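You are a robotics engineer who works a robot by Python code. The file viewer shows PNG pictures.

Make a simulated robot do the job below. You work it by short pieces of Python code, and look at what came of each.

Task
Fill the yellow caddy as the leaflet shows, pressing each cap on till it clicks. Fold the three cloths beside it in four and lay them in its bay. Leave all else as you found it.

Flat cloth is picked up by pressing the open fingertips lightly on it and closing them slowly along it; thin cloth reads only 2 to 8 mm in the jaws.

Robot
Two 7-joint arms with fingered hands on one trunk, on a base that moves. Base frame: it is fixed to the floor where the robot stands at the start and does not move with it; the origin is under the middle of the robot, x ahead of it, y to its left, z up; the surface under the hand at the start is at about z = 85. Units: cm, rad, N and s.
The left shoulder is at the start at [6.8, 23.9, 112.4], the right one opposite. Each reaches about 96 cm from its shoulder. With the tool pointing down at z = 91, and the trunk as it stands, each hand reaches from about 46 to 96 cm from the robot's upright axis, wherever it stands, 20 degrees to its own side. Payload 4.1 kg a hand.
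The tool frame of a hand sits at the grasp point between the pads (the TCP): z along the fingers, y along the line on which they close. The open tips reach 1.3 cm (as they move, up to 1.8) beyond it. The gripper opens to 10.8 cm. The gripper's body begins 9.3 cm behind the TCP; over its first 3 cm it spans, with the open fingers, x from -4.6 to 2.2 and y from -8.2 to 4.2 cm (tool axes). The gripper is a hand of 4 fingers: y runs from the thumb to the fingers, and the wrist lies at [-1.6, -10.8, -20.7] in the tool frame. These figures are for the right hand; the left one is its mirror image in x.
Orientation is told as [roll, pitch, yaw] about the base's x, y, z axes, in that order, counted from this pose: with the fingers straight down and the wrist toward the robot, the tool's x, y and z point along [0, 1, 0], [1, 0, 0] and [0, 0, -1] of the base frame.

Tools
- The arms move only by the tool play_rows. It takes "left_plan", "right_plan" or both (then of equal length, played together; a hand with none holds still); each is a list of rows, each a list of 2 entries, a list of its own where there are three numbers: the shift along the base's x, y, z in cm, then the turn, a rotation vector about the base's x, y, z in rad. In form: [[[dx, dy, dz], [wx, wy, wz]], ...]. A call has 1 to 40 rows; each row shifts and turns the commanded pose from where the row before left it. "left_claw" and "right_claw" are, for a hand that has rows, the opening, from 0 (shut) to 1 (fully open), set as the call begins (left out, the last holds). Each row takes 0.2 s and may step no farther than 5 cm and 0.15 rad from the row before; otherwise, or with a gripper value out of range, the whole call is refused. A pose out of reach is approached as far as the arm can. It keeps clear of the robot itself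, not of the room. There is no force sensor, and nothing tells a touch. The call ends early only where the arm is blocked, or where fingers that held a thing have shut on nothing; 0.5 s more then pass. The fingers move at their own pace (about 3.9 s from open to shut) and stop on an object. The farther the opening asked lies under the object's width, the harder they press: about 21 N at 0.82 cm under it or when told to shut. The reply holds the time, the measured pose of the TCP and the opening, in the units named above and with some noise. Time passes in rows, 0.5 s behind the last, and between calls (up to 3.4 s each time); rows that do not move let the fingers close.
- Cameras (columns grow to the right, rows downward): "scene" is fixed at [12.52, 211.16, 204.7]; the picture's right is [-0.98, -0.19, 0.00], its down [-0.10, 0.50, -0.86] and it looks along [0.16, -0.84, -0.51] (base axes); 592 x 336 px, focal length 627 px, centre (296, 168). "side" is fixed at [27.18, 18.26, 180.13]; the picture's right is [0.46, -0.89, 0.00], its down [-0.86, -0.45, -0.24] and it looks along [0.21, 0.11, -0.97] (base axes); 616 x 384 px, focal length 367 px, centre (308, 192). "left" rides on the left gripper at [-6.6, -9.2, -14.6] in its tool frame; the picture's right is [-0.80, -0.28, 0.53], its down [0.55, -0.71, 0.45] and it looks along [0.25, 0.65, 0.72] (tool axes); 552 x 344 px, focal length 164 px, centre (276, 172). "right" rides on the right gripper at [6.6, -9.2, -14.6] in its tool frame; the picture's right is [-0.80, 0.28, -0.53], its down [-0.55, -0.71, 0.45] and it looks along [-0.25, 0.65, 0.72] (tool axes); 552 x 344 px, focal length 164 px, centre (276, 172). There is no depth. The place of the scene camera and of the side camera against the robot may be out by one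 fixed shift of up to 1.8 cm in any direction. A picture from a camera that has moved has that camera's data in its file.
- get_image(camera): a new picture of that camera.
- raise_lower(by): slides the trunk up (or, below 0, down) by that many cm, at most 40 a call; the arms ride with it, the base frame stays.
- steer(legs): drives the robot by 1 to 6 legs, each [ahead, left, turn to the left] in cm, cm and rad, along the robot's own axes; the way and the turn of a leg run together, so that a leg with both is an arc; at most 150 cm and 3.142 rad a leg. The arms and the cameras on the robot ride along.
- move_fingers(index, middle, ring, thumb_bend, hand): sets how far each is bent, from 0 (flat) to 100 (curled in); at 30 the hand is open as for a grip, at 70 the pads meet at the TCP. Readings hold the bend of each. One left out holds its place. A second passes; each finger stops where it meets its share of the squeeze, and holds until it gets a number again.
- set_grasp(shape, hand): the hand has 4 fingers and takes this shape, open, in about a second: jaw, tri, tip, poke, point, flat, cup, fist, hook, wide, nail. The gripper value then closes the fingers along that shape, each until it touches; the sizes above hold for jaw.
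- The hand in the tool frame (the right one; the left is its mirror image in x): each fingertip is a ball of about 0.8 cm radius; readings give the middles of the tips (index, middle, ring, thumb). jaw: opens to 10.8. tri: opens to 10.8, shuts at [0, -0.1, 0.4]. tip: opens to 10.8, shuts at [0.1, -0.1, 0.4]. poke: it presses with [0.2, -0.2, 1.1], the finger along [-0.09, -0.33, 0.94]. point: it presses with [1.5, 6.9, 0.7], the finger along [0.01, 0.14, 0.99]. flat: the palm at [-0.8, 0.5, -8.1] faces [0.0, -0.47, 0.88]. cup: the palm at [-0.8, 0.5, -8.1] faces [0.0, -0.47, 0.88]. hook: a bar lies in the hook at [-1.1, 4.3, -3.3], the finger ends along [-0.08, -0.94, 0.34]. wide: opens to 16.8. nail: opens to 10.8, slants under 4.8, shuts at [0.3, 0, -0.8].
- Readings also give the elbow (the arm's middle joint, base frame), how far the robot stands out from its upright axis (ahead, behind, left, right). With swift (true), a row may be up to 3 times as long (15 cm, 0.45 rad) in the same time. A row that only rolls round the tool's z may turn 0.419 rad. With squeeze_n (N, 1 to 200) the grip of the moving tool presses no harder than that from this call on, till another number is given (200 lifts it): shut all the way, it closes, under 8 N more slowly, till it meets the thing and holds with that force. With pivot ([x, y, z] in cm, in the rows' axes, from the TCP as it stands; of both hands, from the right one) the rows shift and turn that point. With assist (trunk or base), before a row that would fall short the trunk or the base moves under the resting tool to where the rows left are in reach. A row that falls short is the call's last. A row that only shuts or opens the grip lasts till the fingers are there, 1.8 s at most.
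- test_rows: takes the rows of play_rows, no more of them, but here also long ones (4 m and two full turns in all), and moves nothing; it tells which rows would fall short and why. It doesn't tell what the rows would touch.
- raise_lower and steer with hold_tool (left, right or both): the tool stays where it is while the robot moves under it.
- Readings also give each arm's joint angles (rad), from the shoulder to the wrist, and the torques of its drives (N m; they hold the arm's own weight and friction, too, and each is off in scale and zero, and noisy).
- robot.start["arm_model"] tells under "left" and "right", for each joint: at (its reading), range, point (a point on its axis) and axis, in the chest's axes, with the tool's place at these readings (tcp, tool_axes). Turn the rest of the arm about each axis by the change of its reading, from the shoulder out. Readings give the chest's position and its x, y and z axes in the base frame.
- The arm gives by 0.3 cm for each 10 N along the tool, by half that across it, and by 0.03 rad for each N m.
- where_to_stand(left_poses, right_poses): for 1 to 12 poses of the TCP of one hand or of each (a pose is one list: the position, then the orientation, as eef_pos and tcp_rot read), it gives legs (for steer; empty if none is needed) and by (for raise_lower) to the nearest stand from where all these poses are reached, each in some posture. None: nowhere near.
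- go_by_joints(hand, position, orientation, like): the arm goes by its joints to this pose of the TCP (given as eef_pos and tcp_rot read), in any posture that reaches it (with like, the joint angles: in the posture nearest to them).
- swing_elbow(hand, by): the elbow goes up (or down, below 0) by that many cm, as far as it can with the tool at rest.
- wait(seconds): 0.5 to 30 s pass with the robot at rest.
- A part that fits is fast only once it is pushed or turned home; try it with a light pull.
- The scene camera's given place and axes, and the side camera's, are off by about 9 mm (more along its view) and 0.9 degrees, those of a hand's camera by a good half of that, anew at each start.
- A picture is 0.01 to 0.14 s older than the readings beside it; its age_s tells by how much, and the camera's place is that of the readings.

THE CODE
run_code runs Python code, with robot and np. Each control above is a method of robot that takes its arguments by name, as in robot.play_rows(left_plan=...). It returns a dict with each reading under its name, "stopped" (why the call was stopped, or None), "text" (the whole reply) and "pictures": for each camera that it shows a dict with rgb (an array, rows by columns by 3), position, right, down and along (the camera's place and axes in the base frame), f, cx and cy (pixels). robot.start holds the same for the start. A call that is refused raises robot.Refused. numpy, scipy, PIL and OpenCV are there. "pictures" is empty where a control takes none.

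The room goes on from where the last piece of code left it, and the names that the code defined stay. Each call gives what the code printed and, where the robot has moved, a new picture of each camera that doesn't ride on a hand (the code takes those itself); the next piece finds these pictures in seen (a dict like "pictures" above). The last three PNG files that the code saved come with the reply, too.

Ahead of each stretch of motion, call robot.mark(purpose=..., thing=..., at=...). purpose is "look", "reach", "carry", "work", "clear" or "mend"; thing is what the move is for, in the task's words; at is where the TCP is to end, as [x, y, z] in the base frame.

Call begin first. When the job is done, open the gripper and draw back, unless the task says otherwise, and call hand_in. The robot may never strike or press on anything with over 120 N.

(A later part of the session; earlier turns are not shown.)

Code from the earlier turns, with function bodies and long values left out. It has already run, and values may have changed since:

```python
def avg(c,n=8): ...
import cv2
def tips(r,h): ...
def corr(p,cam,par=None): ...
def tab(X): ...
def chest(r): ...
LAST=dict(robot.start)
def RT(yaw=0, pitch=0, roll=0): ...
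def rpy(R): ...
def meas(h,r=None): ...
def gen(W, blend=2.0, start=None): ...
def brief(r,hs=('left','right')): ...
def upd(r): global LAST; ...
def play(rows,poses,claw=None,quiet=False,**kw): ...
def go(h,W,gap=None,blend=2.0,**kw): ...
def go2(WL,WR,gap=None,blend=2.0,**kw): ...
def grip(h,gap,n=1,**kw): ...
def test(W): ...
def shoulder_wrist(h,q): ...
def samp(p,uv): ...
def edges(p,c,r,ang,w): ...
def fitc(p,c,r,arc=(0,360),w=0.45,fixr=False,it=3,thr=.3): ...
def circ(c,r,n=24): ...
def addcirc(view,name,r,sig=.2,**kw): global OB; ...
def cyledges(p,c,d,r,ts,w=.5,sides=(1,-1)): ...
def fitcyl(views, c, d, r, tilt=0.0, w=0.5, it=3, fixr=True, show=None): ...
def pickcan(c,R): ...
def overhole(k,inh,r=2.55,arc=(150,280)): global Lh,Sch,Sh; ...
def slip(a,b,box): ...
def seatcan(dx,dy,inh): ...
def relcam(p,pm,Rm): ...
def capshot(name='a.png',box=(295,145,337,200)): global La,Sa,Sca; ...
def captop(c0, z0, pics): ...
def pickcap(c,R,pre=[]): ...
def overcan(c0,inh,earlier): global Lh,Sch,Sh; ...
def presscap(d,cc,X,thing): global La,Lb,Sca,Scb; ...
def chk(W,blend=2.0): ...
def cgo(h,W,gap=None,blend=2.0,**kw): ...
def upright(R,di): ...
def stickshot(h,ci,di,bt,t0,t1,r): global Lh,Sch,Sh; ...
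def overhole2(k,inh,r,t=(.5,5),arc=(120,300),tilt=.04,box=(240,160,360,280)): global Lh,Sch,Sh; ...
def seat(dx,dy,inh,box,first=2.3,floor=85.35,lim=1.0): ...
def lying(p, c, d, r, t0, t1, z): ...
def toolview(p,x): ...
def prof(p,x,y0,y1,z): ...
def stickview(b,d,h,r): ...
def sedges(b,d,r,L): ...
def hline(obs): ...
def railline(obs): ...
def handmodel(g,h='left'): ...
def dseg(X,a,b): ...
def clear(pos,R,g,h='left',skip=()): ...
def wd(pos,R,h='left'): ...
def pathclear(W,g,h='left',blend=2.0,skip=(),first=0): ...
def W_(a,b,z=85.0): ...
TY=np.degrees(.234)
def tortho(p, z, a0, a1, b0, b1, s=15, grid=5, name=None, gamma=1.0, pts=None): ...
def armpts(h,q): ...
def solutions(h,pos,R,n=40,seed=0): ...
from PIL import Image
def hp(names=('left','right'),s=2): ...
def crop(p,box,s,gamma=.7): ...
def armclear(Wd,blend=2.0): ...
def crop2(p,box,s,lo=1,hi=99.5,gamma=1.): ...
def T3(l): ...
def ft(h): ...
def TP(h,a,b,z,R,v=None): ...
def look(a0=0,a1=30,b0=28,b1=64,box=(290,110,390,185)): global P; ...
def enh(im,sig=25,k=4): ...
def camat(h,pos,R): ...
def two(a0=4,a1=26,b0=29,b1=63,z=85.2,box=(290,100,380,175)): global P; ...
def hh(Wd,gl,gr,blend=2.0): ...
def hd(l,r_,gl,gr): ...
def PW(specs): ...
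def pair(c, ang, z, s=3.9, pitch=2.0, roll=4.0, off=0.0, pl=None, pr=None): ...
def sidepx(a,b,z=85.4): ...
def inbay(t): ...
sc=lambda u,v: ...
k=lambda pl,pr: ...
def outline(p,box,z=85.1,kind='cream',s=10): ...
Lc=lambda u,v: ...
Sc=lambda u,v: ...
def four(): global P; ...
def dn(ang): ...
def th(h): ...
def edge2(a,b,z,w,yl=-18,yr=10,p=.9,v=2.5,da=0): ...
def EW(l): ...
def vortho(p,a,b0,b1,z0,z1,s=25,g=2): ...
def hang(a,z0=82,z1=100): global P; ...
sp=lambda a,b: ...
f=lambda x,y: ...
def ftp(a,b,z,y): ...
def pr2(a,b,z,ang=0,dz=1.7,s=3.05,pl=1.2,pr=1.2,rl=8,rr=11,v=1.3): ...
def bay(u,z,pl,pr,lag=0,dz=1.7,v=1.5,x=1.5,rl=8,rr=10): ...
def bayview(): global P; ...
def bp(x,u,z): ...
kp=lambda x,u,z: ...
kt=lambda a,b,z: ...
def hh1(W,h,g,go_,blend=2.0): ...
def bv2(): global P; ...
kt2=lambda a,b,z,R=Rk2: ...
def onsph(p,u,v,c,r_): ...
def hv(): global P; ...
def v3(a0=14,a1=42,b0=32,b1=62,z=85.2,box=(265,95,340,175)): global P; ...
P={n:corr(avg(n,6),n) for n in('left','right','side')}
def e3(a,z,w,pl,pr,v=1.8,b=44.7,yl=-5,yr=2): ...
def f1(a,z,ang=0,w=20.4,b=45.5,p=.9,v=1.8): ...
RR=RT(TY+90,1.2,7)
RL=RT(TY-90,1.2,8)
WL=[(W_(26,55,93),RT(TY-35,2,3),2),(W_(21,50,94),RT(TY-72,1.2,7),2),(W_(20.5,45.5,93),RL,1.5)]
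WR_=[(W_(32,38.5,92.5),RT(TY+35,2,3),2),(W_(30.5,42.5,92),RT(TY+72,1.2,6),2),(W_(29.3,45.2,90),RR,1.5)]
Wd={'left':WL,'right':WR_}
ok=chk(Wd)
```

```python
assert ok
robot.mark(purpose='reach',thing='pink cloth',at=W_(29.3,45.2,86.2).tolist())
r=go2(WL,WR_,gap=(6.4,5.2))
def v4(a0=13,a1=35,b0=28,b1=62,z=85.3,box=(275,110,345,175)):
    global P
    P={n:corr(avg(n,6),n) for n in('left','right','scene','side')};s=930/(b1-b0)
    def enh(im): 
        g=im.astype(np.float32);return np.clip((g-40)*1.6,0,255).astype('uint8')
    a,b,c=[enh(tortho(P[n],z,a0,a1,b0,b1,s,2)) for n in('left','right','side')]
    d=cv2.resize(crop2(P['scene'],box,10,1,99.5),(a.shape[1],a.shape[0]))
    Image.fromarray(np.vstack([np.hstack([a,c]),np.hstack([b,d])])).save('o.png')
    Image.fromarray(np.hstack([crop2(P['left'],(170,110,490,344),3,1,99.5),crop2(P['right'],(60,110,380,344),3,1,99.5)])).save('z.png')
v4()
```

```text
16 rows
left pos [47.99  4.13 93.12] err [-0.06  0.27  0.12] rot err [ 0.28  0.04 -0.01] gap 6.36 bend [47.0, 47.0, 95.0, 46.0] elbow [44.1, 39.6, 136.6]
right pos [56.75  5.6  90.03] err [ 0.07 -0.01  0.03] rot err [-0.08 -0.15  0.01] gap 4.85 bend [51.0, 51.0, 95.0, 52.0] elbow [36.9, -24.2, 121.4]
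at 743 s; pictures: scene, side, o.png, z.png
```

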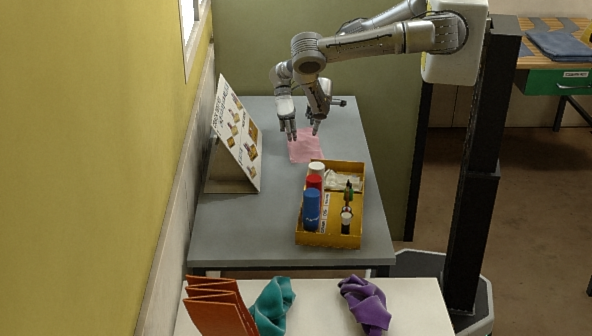

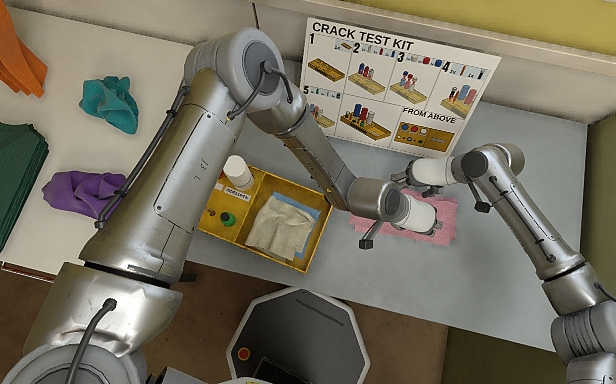

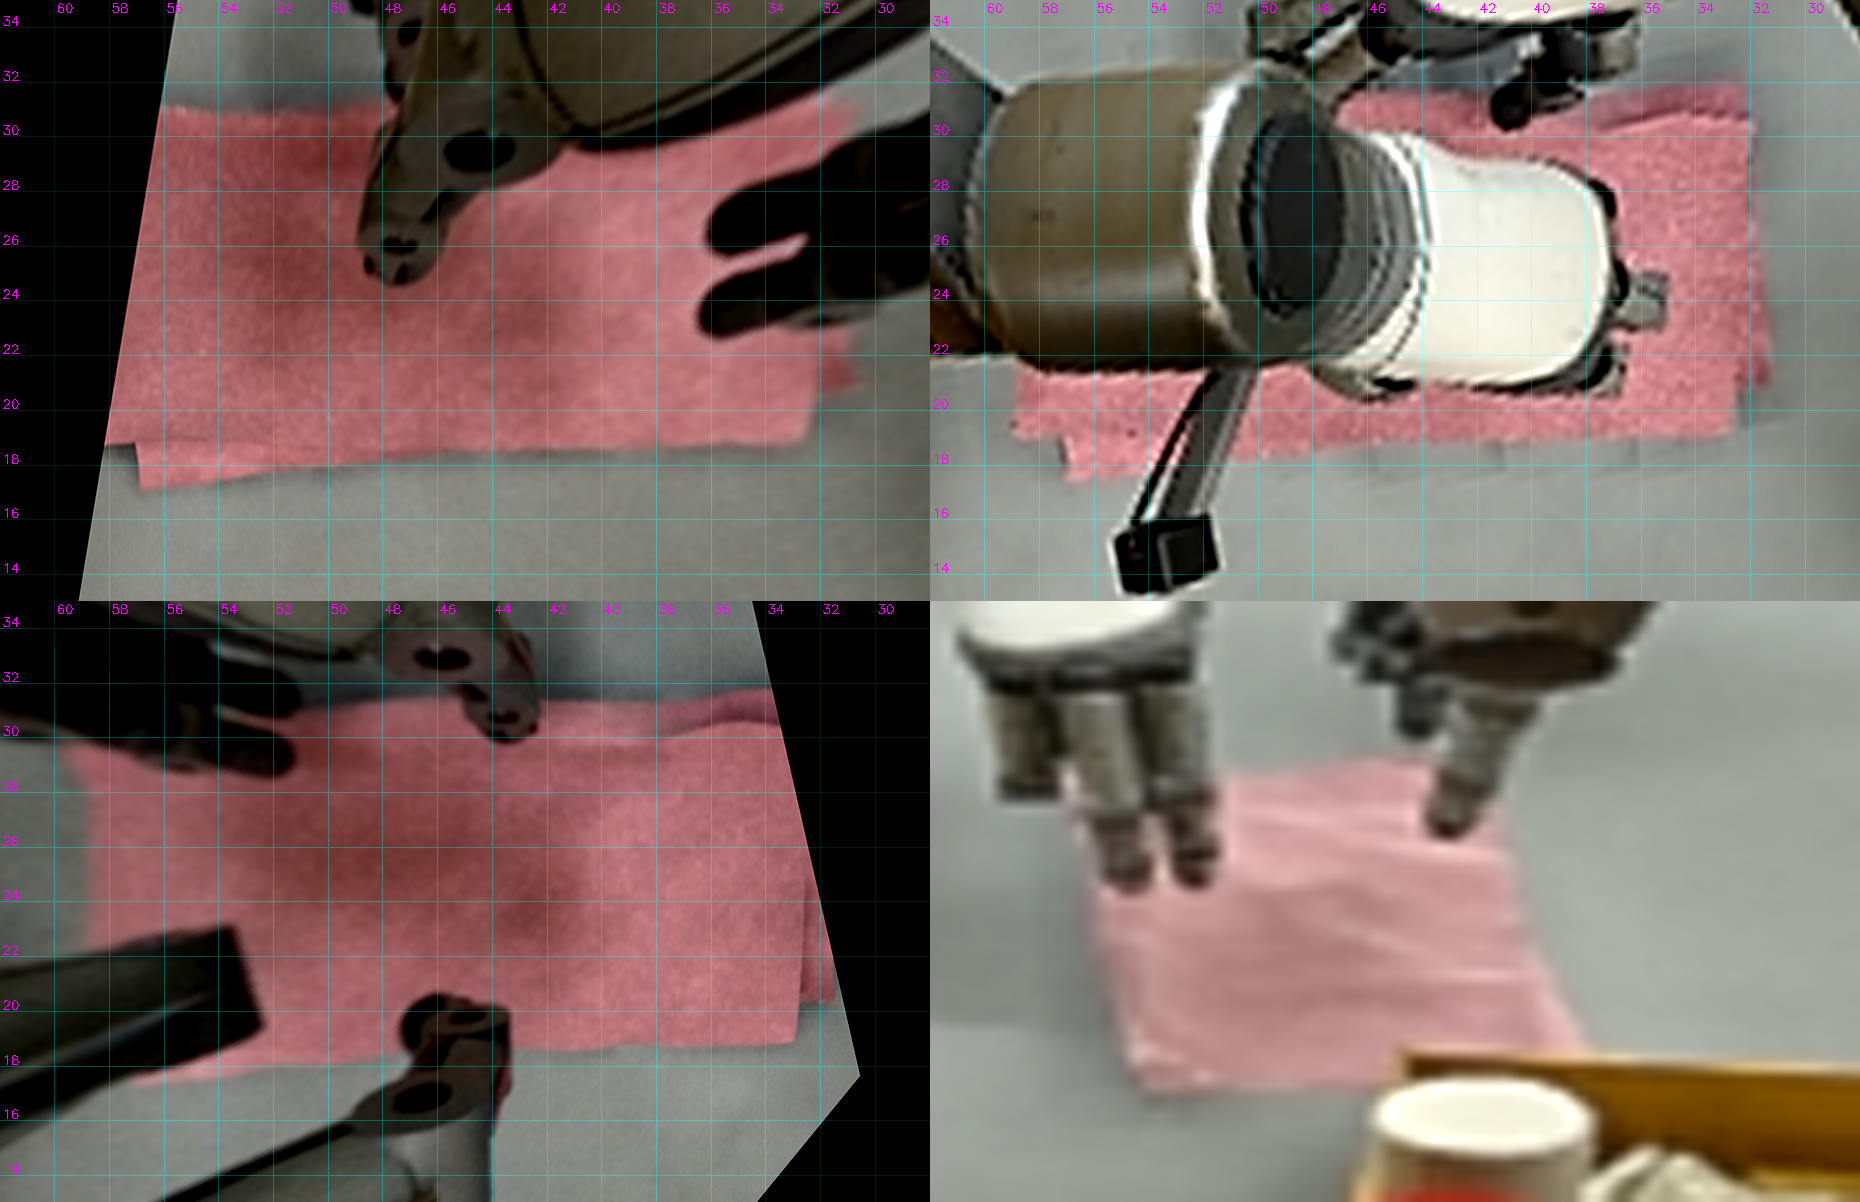

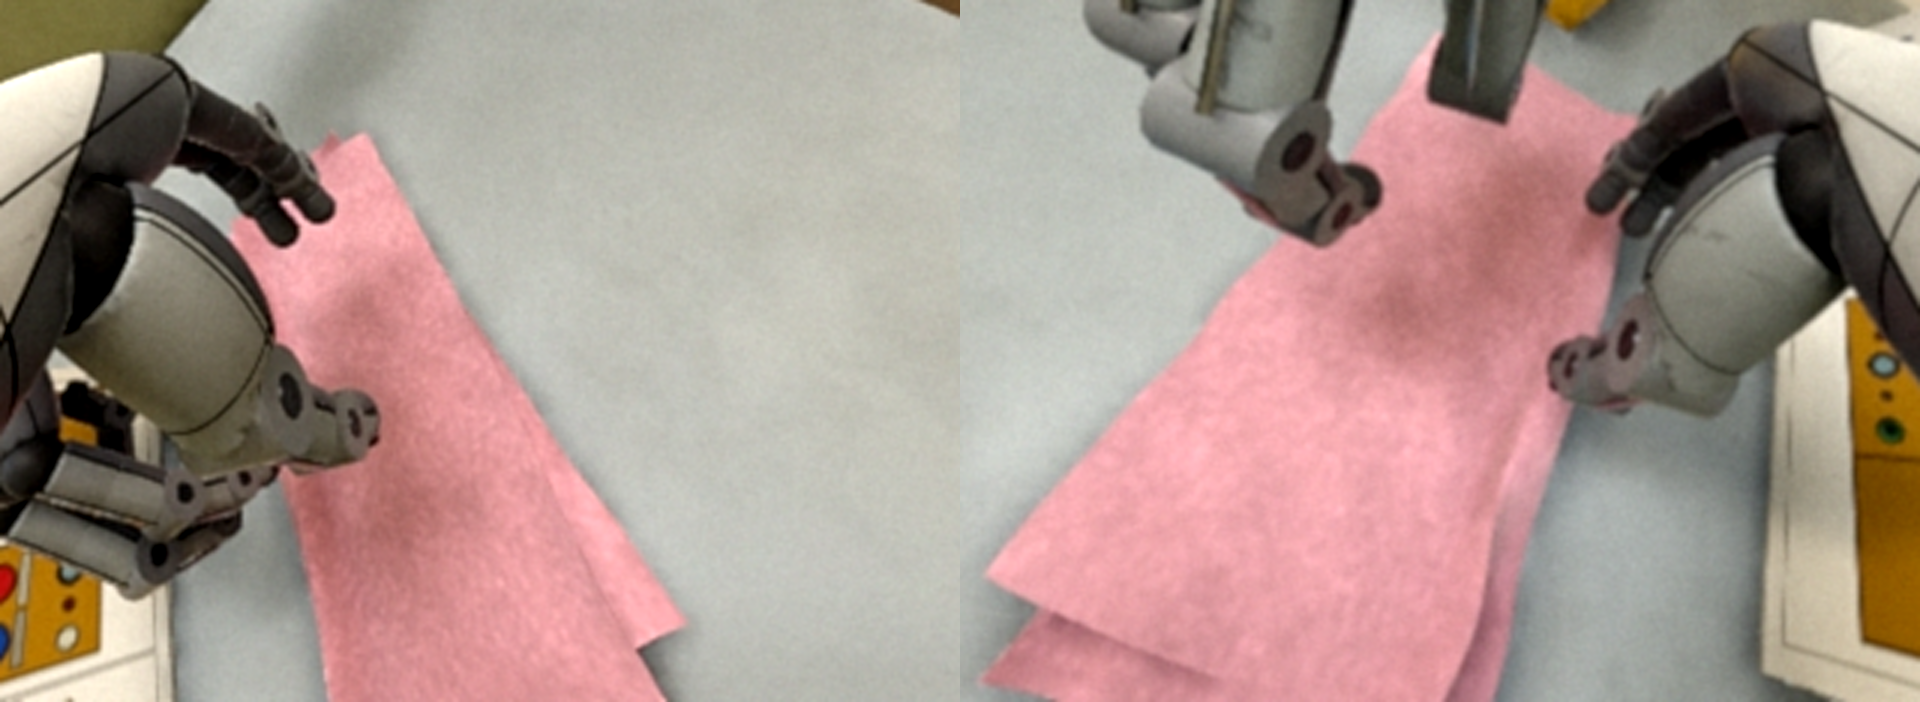

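```python
W=[(W_(29.25,45.45,87.8),RR,1.2),(W_(29.25,45.45,86.15),RR,.8)]
assert chk({'right':W},blend=.5);assert hh1(W,'right',5.2,6.4,.5)>1.5
r=go('right',W,blend=.5)
print(tab(tips(LAST,'right')).round(2))
r=grip('right',0,1,squeeze_n=7)
print(tab(tips(LAST,'right')).round(2))
W=[(W_(29.1,45.7,88.5),RT(TY+90,1.2,9),.8)]
assert chk({'right':W},blend=.5)
robot.mark(purpose='work',thing='pink cloth',at=W[-1][0].tolist())
r=go('right',W,blend=.5)
v4()
```

```text
right 5 rows; wrist distance 67.5..69.4 max step 1.04 0.000
in reach
to other hand [4.3 4.2 3.8 3.7 3.6 3.4] min after 2: 3.37
5 rows
right pos [56.64  5.87 86.44] err [0.07 0.03 0.29] rot err [-0.25 -0.19 -0.11] gap 4.96 bend [51.0, 51.0, 95.0, 51.0] elbow [36.5, -22.0, 119.9]
[[28.41 48.84 86.21]
 [30.15 48.73 86.05]
 [32.68 44.56 92.01]
 [29.54 42.06 86.  ]]
1 rows
right pos [56.66  5.91 86.48] err [0.09 0.07 0.33] rot err [-0.08 -0.15 -0.11] gap 0.0 bend [70.0, 71.0, 98.0, 70.0] elbow [36.5, -22.0, 119.9]
[[28.39 45.72 86.17]
 [30.28 45.79 85.99]
 [32.82 44.7  92.5 ]
 [29.37 44.25 86.04]]
right 4 rows; wrist distance 68.9..69.5 max step 0.68 0.010
in reach
4 rows
right pos [56.47  6.   88.42] err [ 0.1  -0.05 -0.08] rot err [ 0.03 -0.12 -0.11] gap 0.0 bend [70.0, 71.0, 100.0, 70.0] elbow [37.2, -22.7, 121.0]
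at 749 s; pictures: scene, side, o.png, z.png
```

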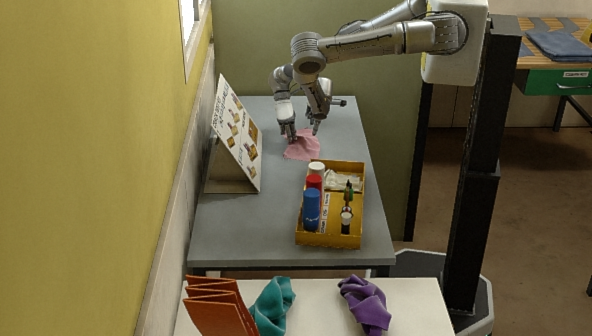

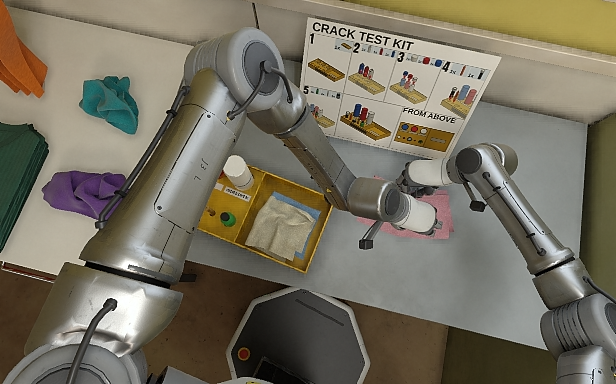

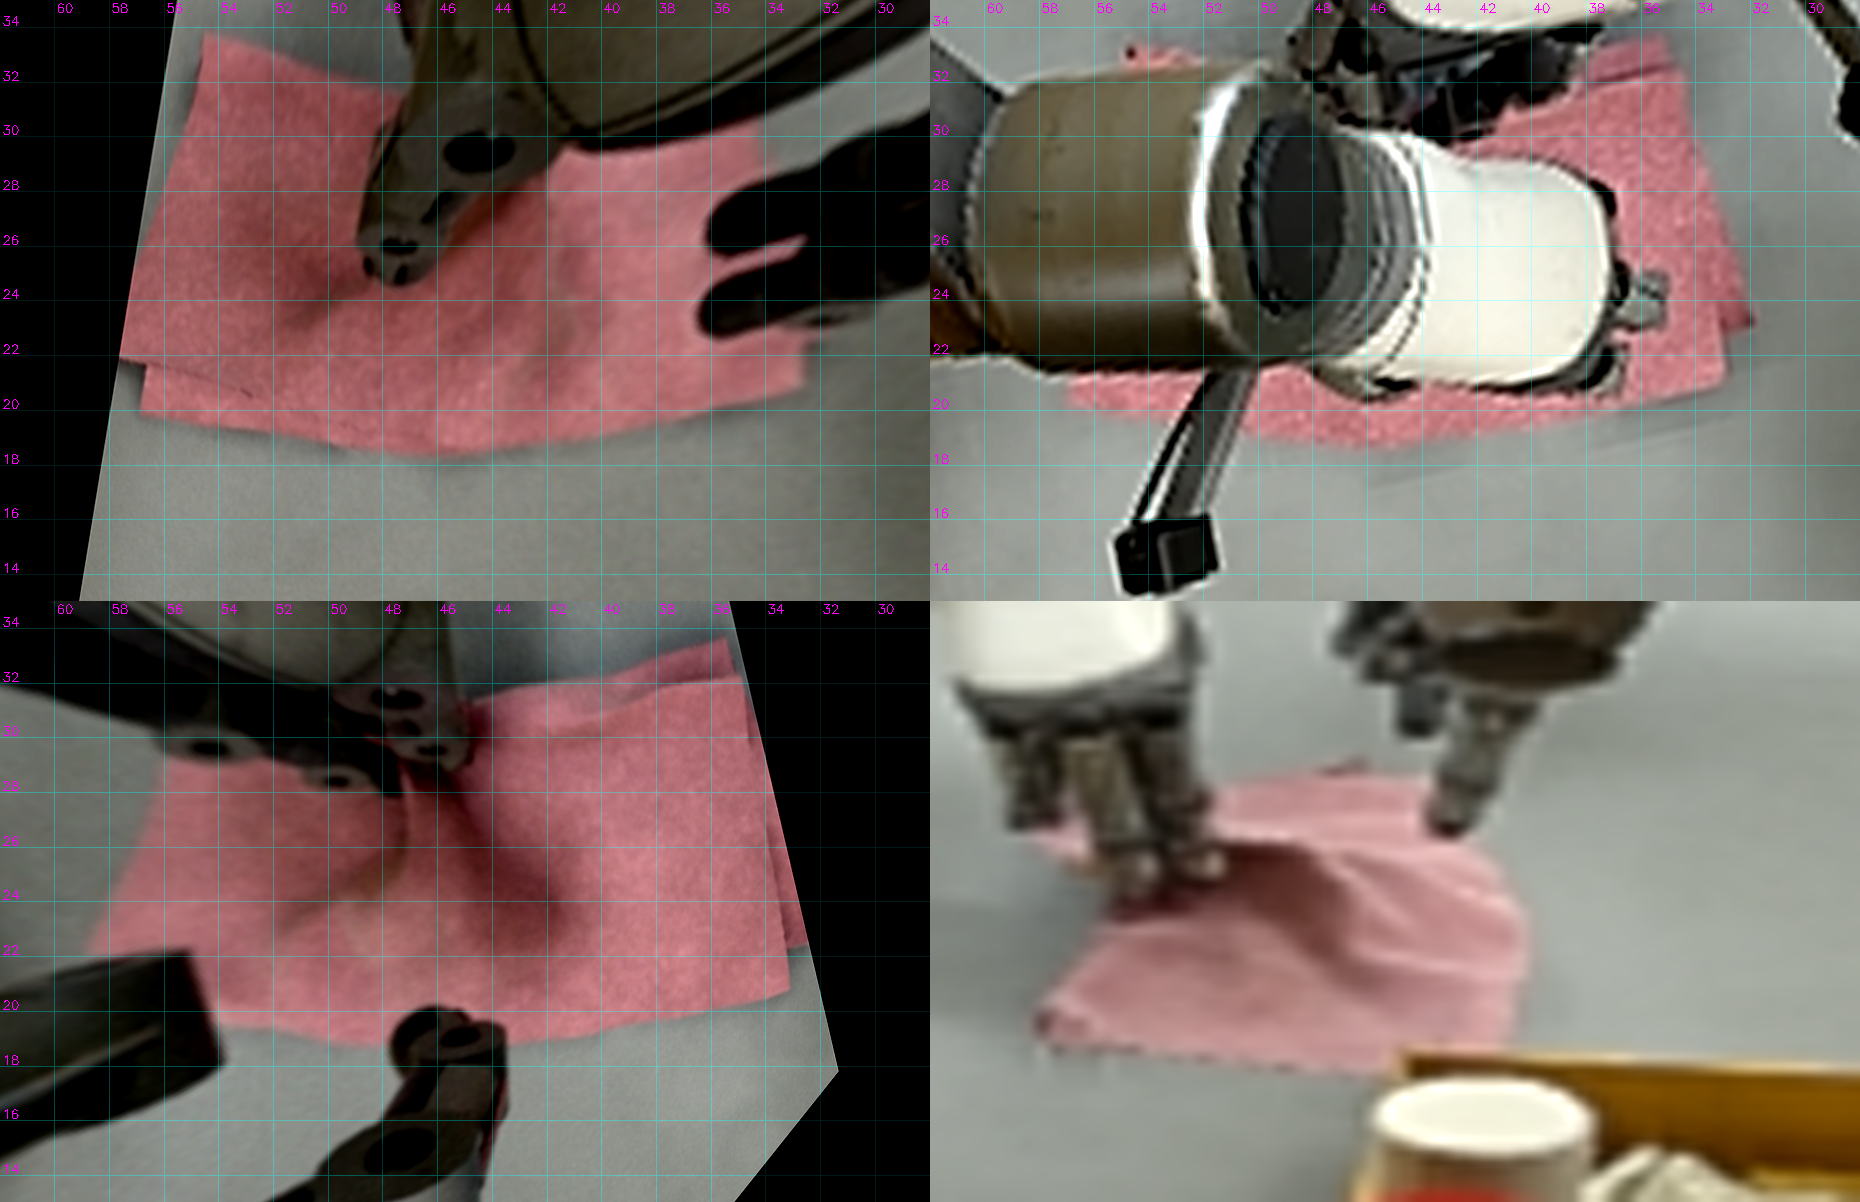

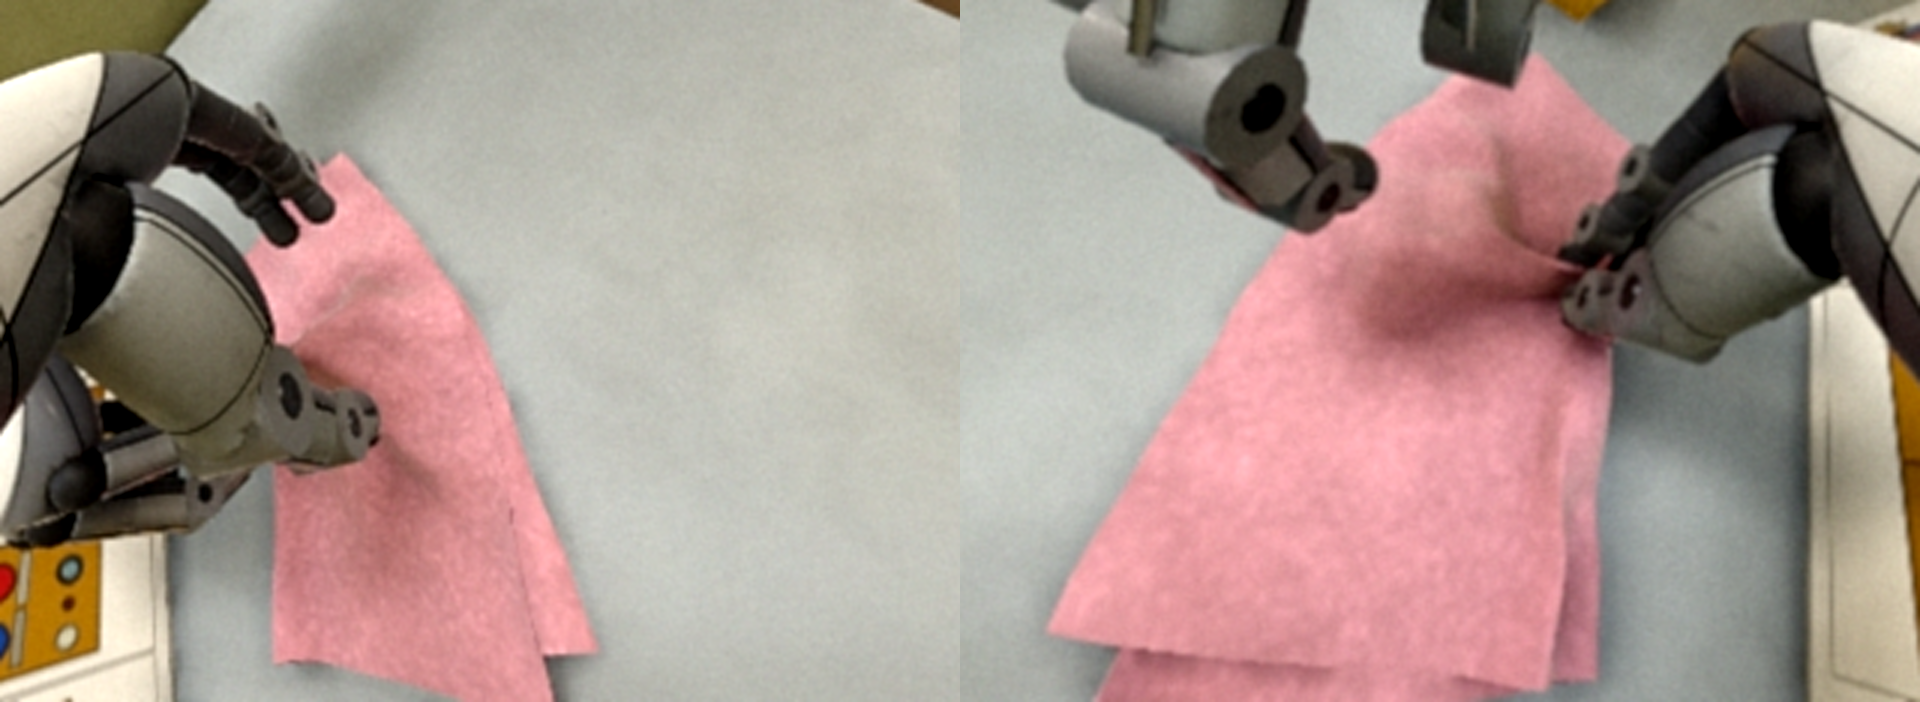

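```python
W=[(W_(29.0,45.7,90.5),RT(TY+90,1.2,8),.8)]
assert chk({'right':W},blend=.5);assert hh1(W+W,'right',0,6.4,.5)>1
r=go('right',W,blend=.5)
v4()
```

```text
right 4 rows; wrist distance 67.3..68.7 max step 0.57 0.005
in reach
to other hand [3.8 3.9 4.  4.  4.1] min after 2: 3.95
4 rows
right pos [56.38  5.96 90.46] err [ 0.11 -0.07 -0.04] rot err [-0.    0.02 -0.1 ] gap 0.0 bend [70.0, 71.0, 100.0, 70.0] elbow [37.2, -24.1, 121.6]
at 750 s; pictures: scene, side, o.png, z.png
```

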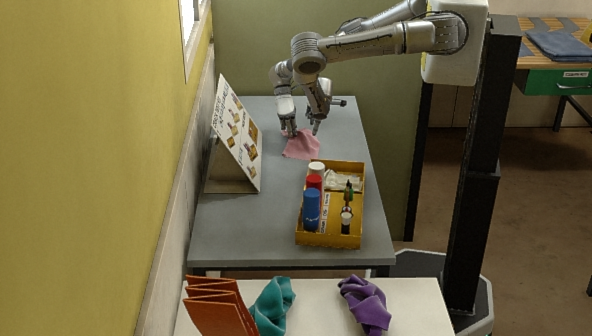

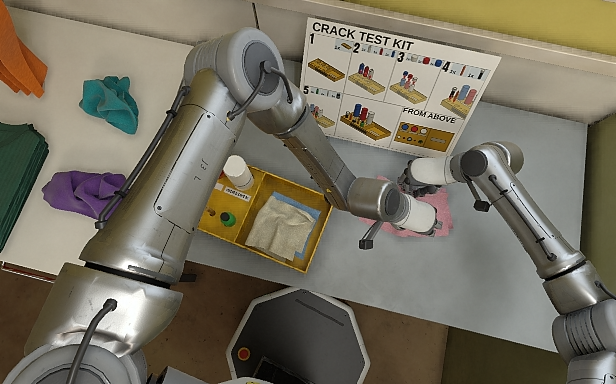

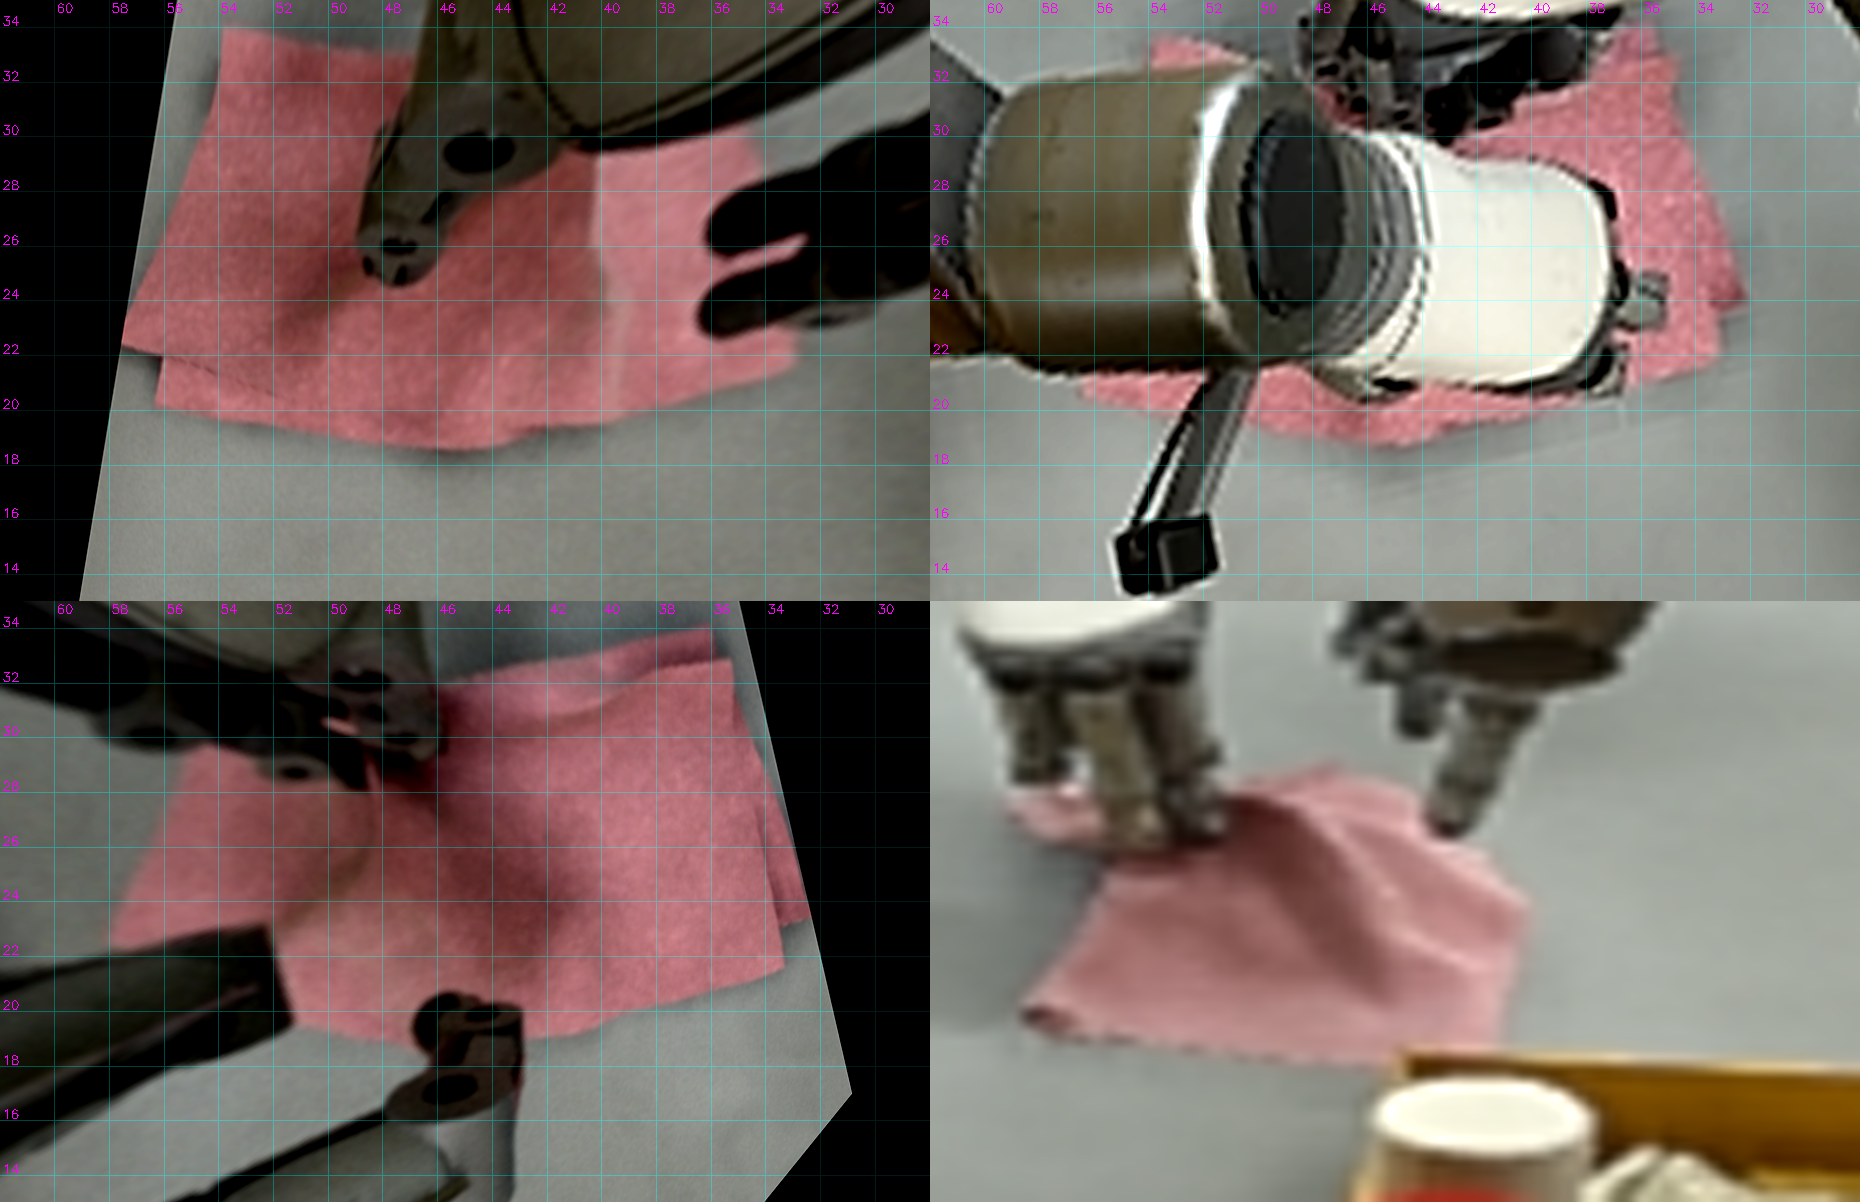

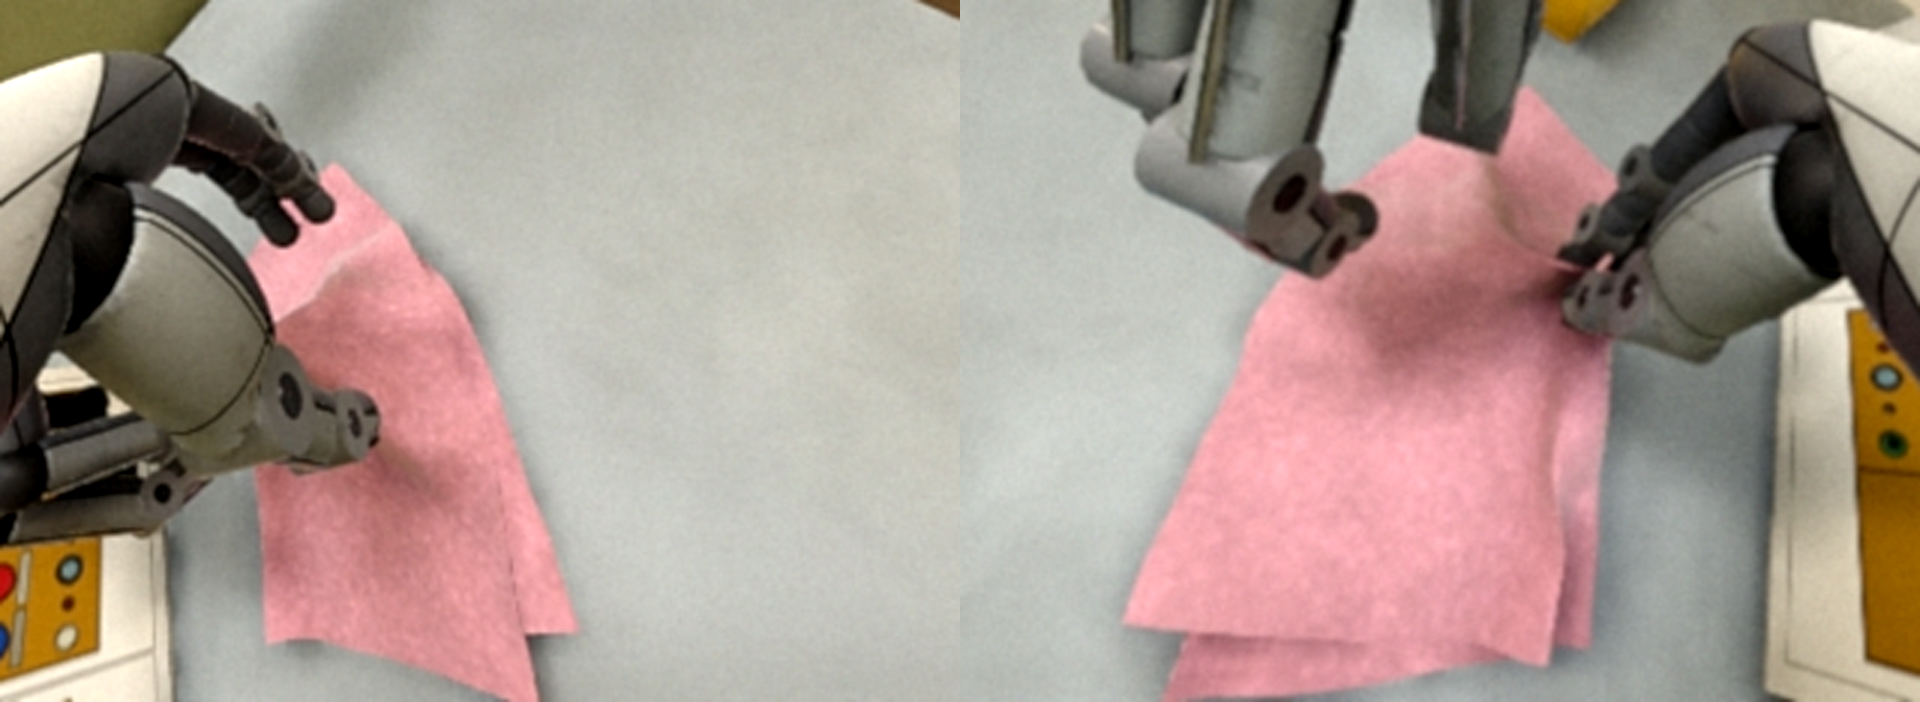

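```python
W=[(W_(22.0,44.0,89),RL,1.6),(W_(22.3,43.95,87.5),RL,1.0),(W_(22.3,43.95,86.12),RL,.7)]
assert chk({'left':W},blend=.6);assert hh1(W,'left',6.4,0,.6)>.8
robot.mark(purpose='reach',thing='pink cloth',at=W[-1][0].tolist())
r=go('left',W,blend=.6)
print(tab(tips(LAST,'left')).round(2))
v4()
```

```text
left 7 rows; wrist distance 52.3..58.3 max step 1.58 0.000
in reach
to other hand [4.  3.7 3.4 2.9 2.7 2.4 2.3 2.2] min after 2: 2.23
7 rows
left pos [50.06  2.92 86.35] err [-0.1   0.15  0.23] rot err [ 0.   -0.02  0.1 ] gap 6.36 bend [47.0, 47.0, 95.0, 46.0] elbow [42.3, 38.5, 129.5]
[[21.35 40.17 85.92]
 [23.23 40.22 86.16]
 [24.01 44.83 92.71]
 [22.69 48.08 86.04]]
at 752 s; pictures: scene, side, o.png, z.png
```

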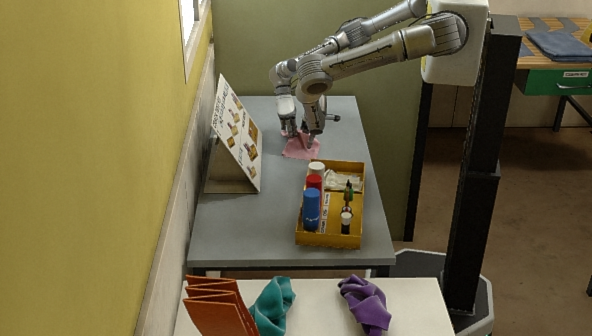

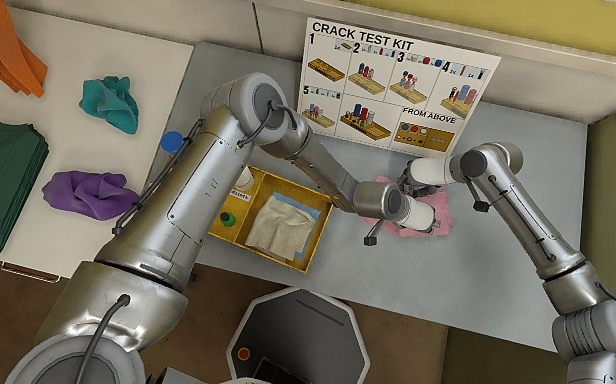

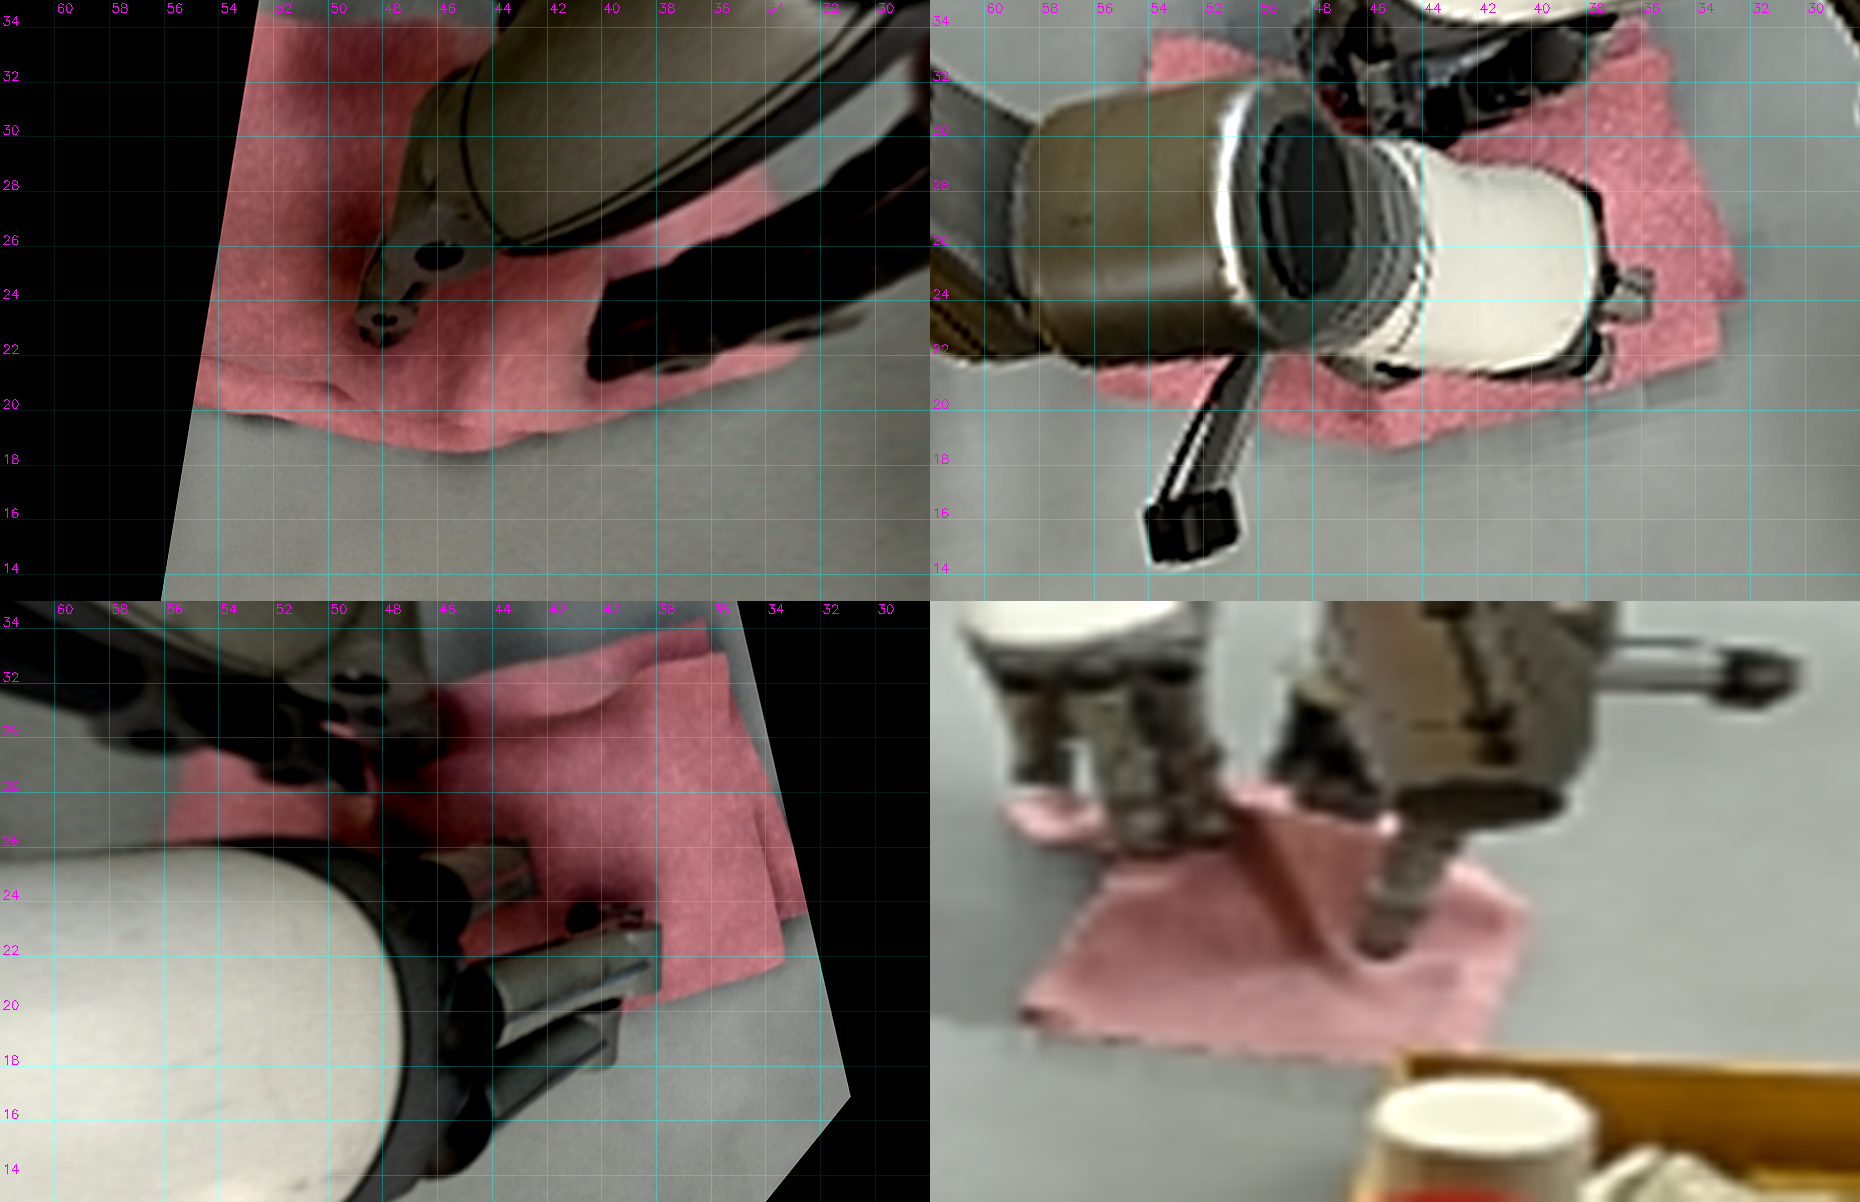

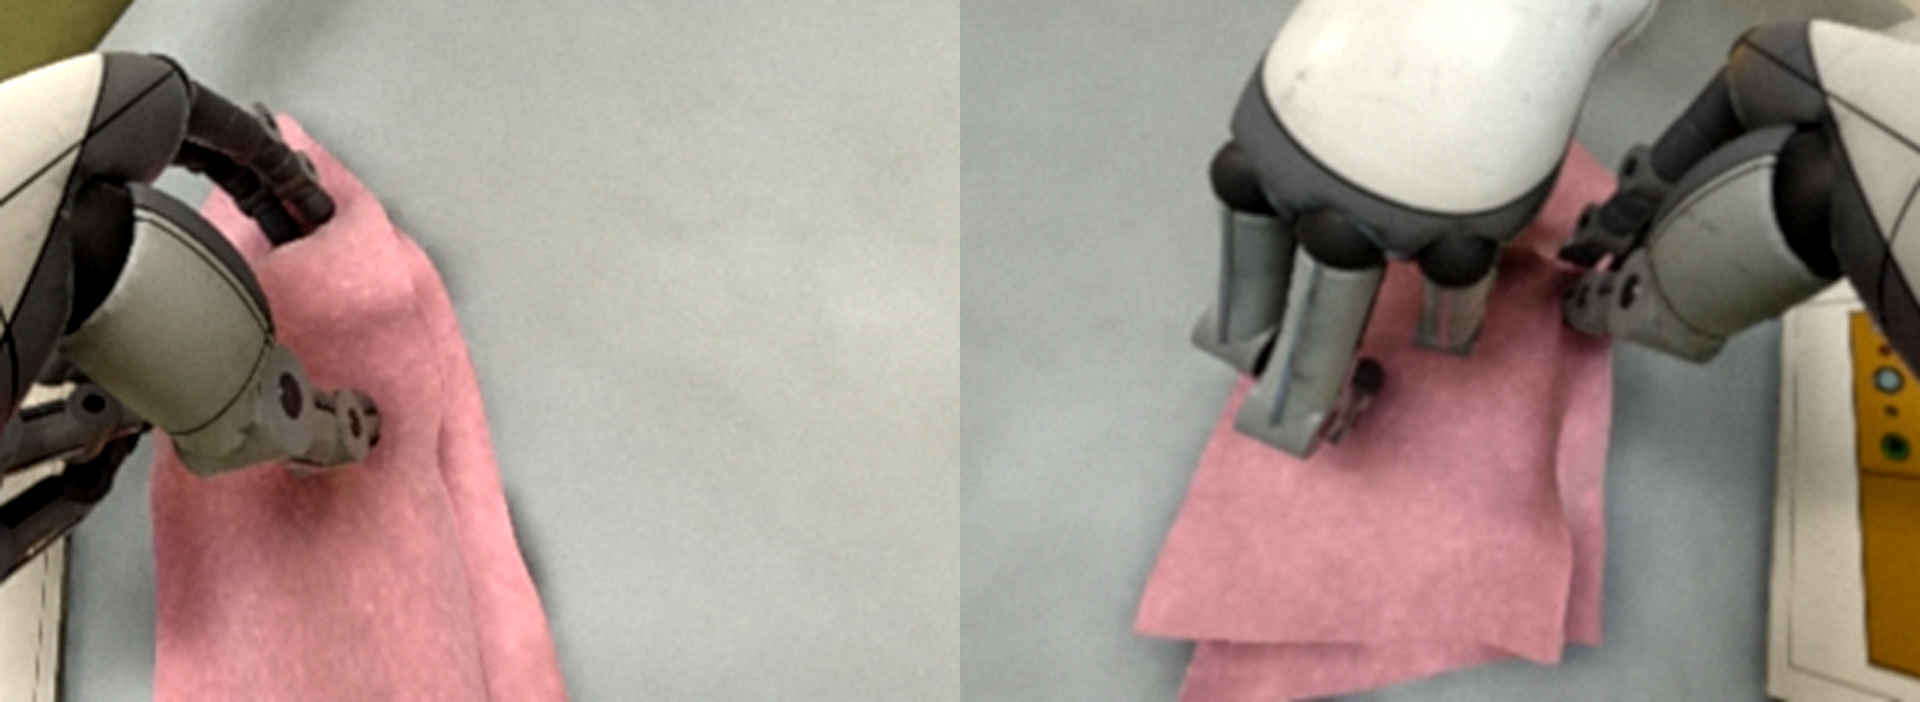

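```python
r=go('left',[(W_(22.3,43.95,86.0),RL,.4)],blend=.1)
r=grip('left',0,1,squeeze_n=7)
print(tab(tips(LAST,'left')).round(2))
v4()
```

```text
1 rows
left pos [50.04  2.96 86.36] err [-0.12  0.19  0.36] rot err [-0.19  0.05  0.1 ] gap 6.44 bend [46.0, 47.0, 95.0, 46.0] elbow [42.3, 38.7, 129.3]
1 rows
left pos [50.08  2.9  86.41] err [-0.08  0.13  0.41] rot err [0.11 0.01 0.1 ] gap 0.0 bend [70.0, 71.0, 99.0, 69.0] elbow [42.4, 38.5, 129.5]
[[21.39 43.47 85.96]
 [23.37 43.83 86.01]
 [23.95 44.94 93.23]
 [22.39 45.29 85.96]]
at 757 s; pictures: scene, side, o.png, z.png
```

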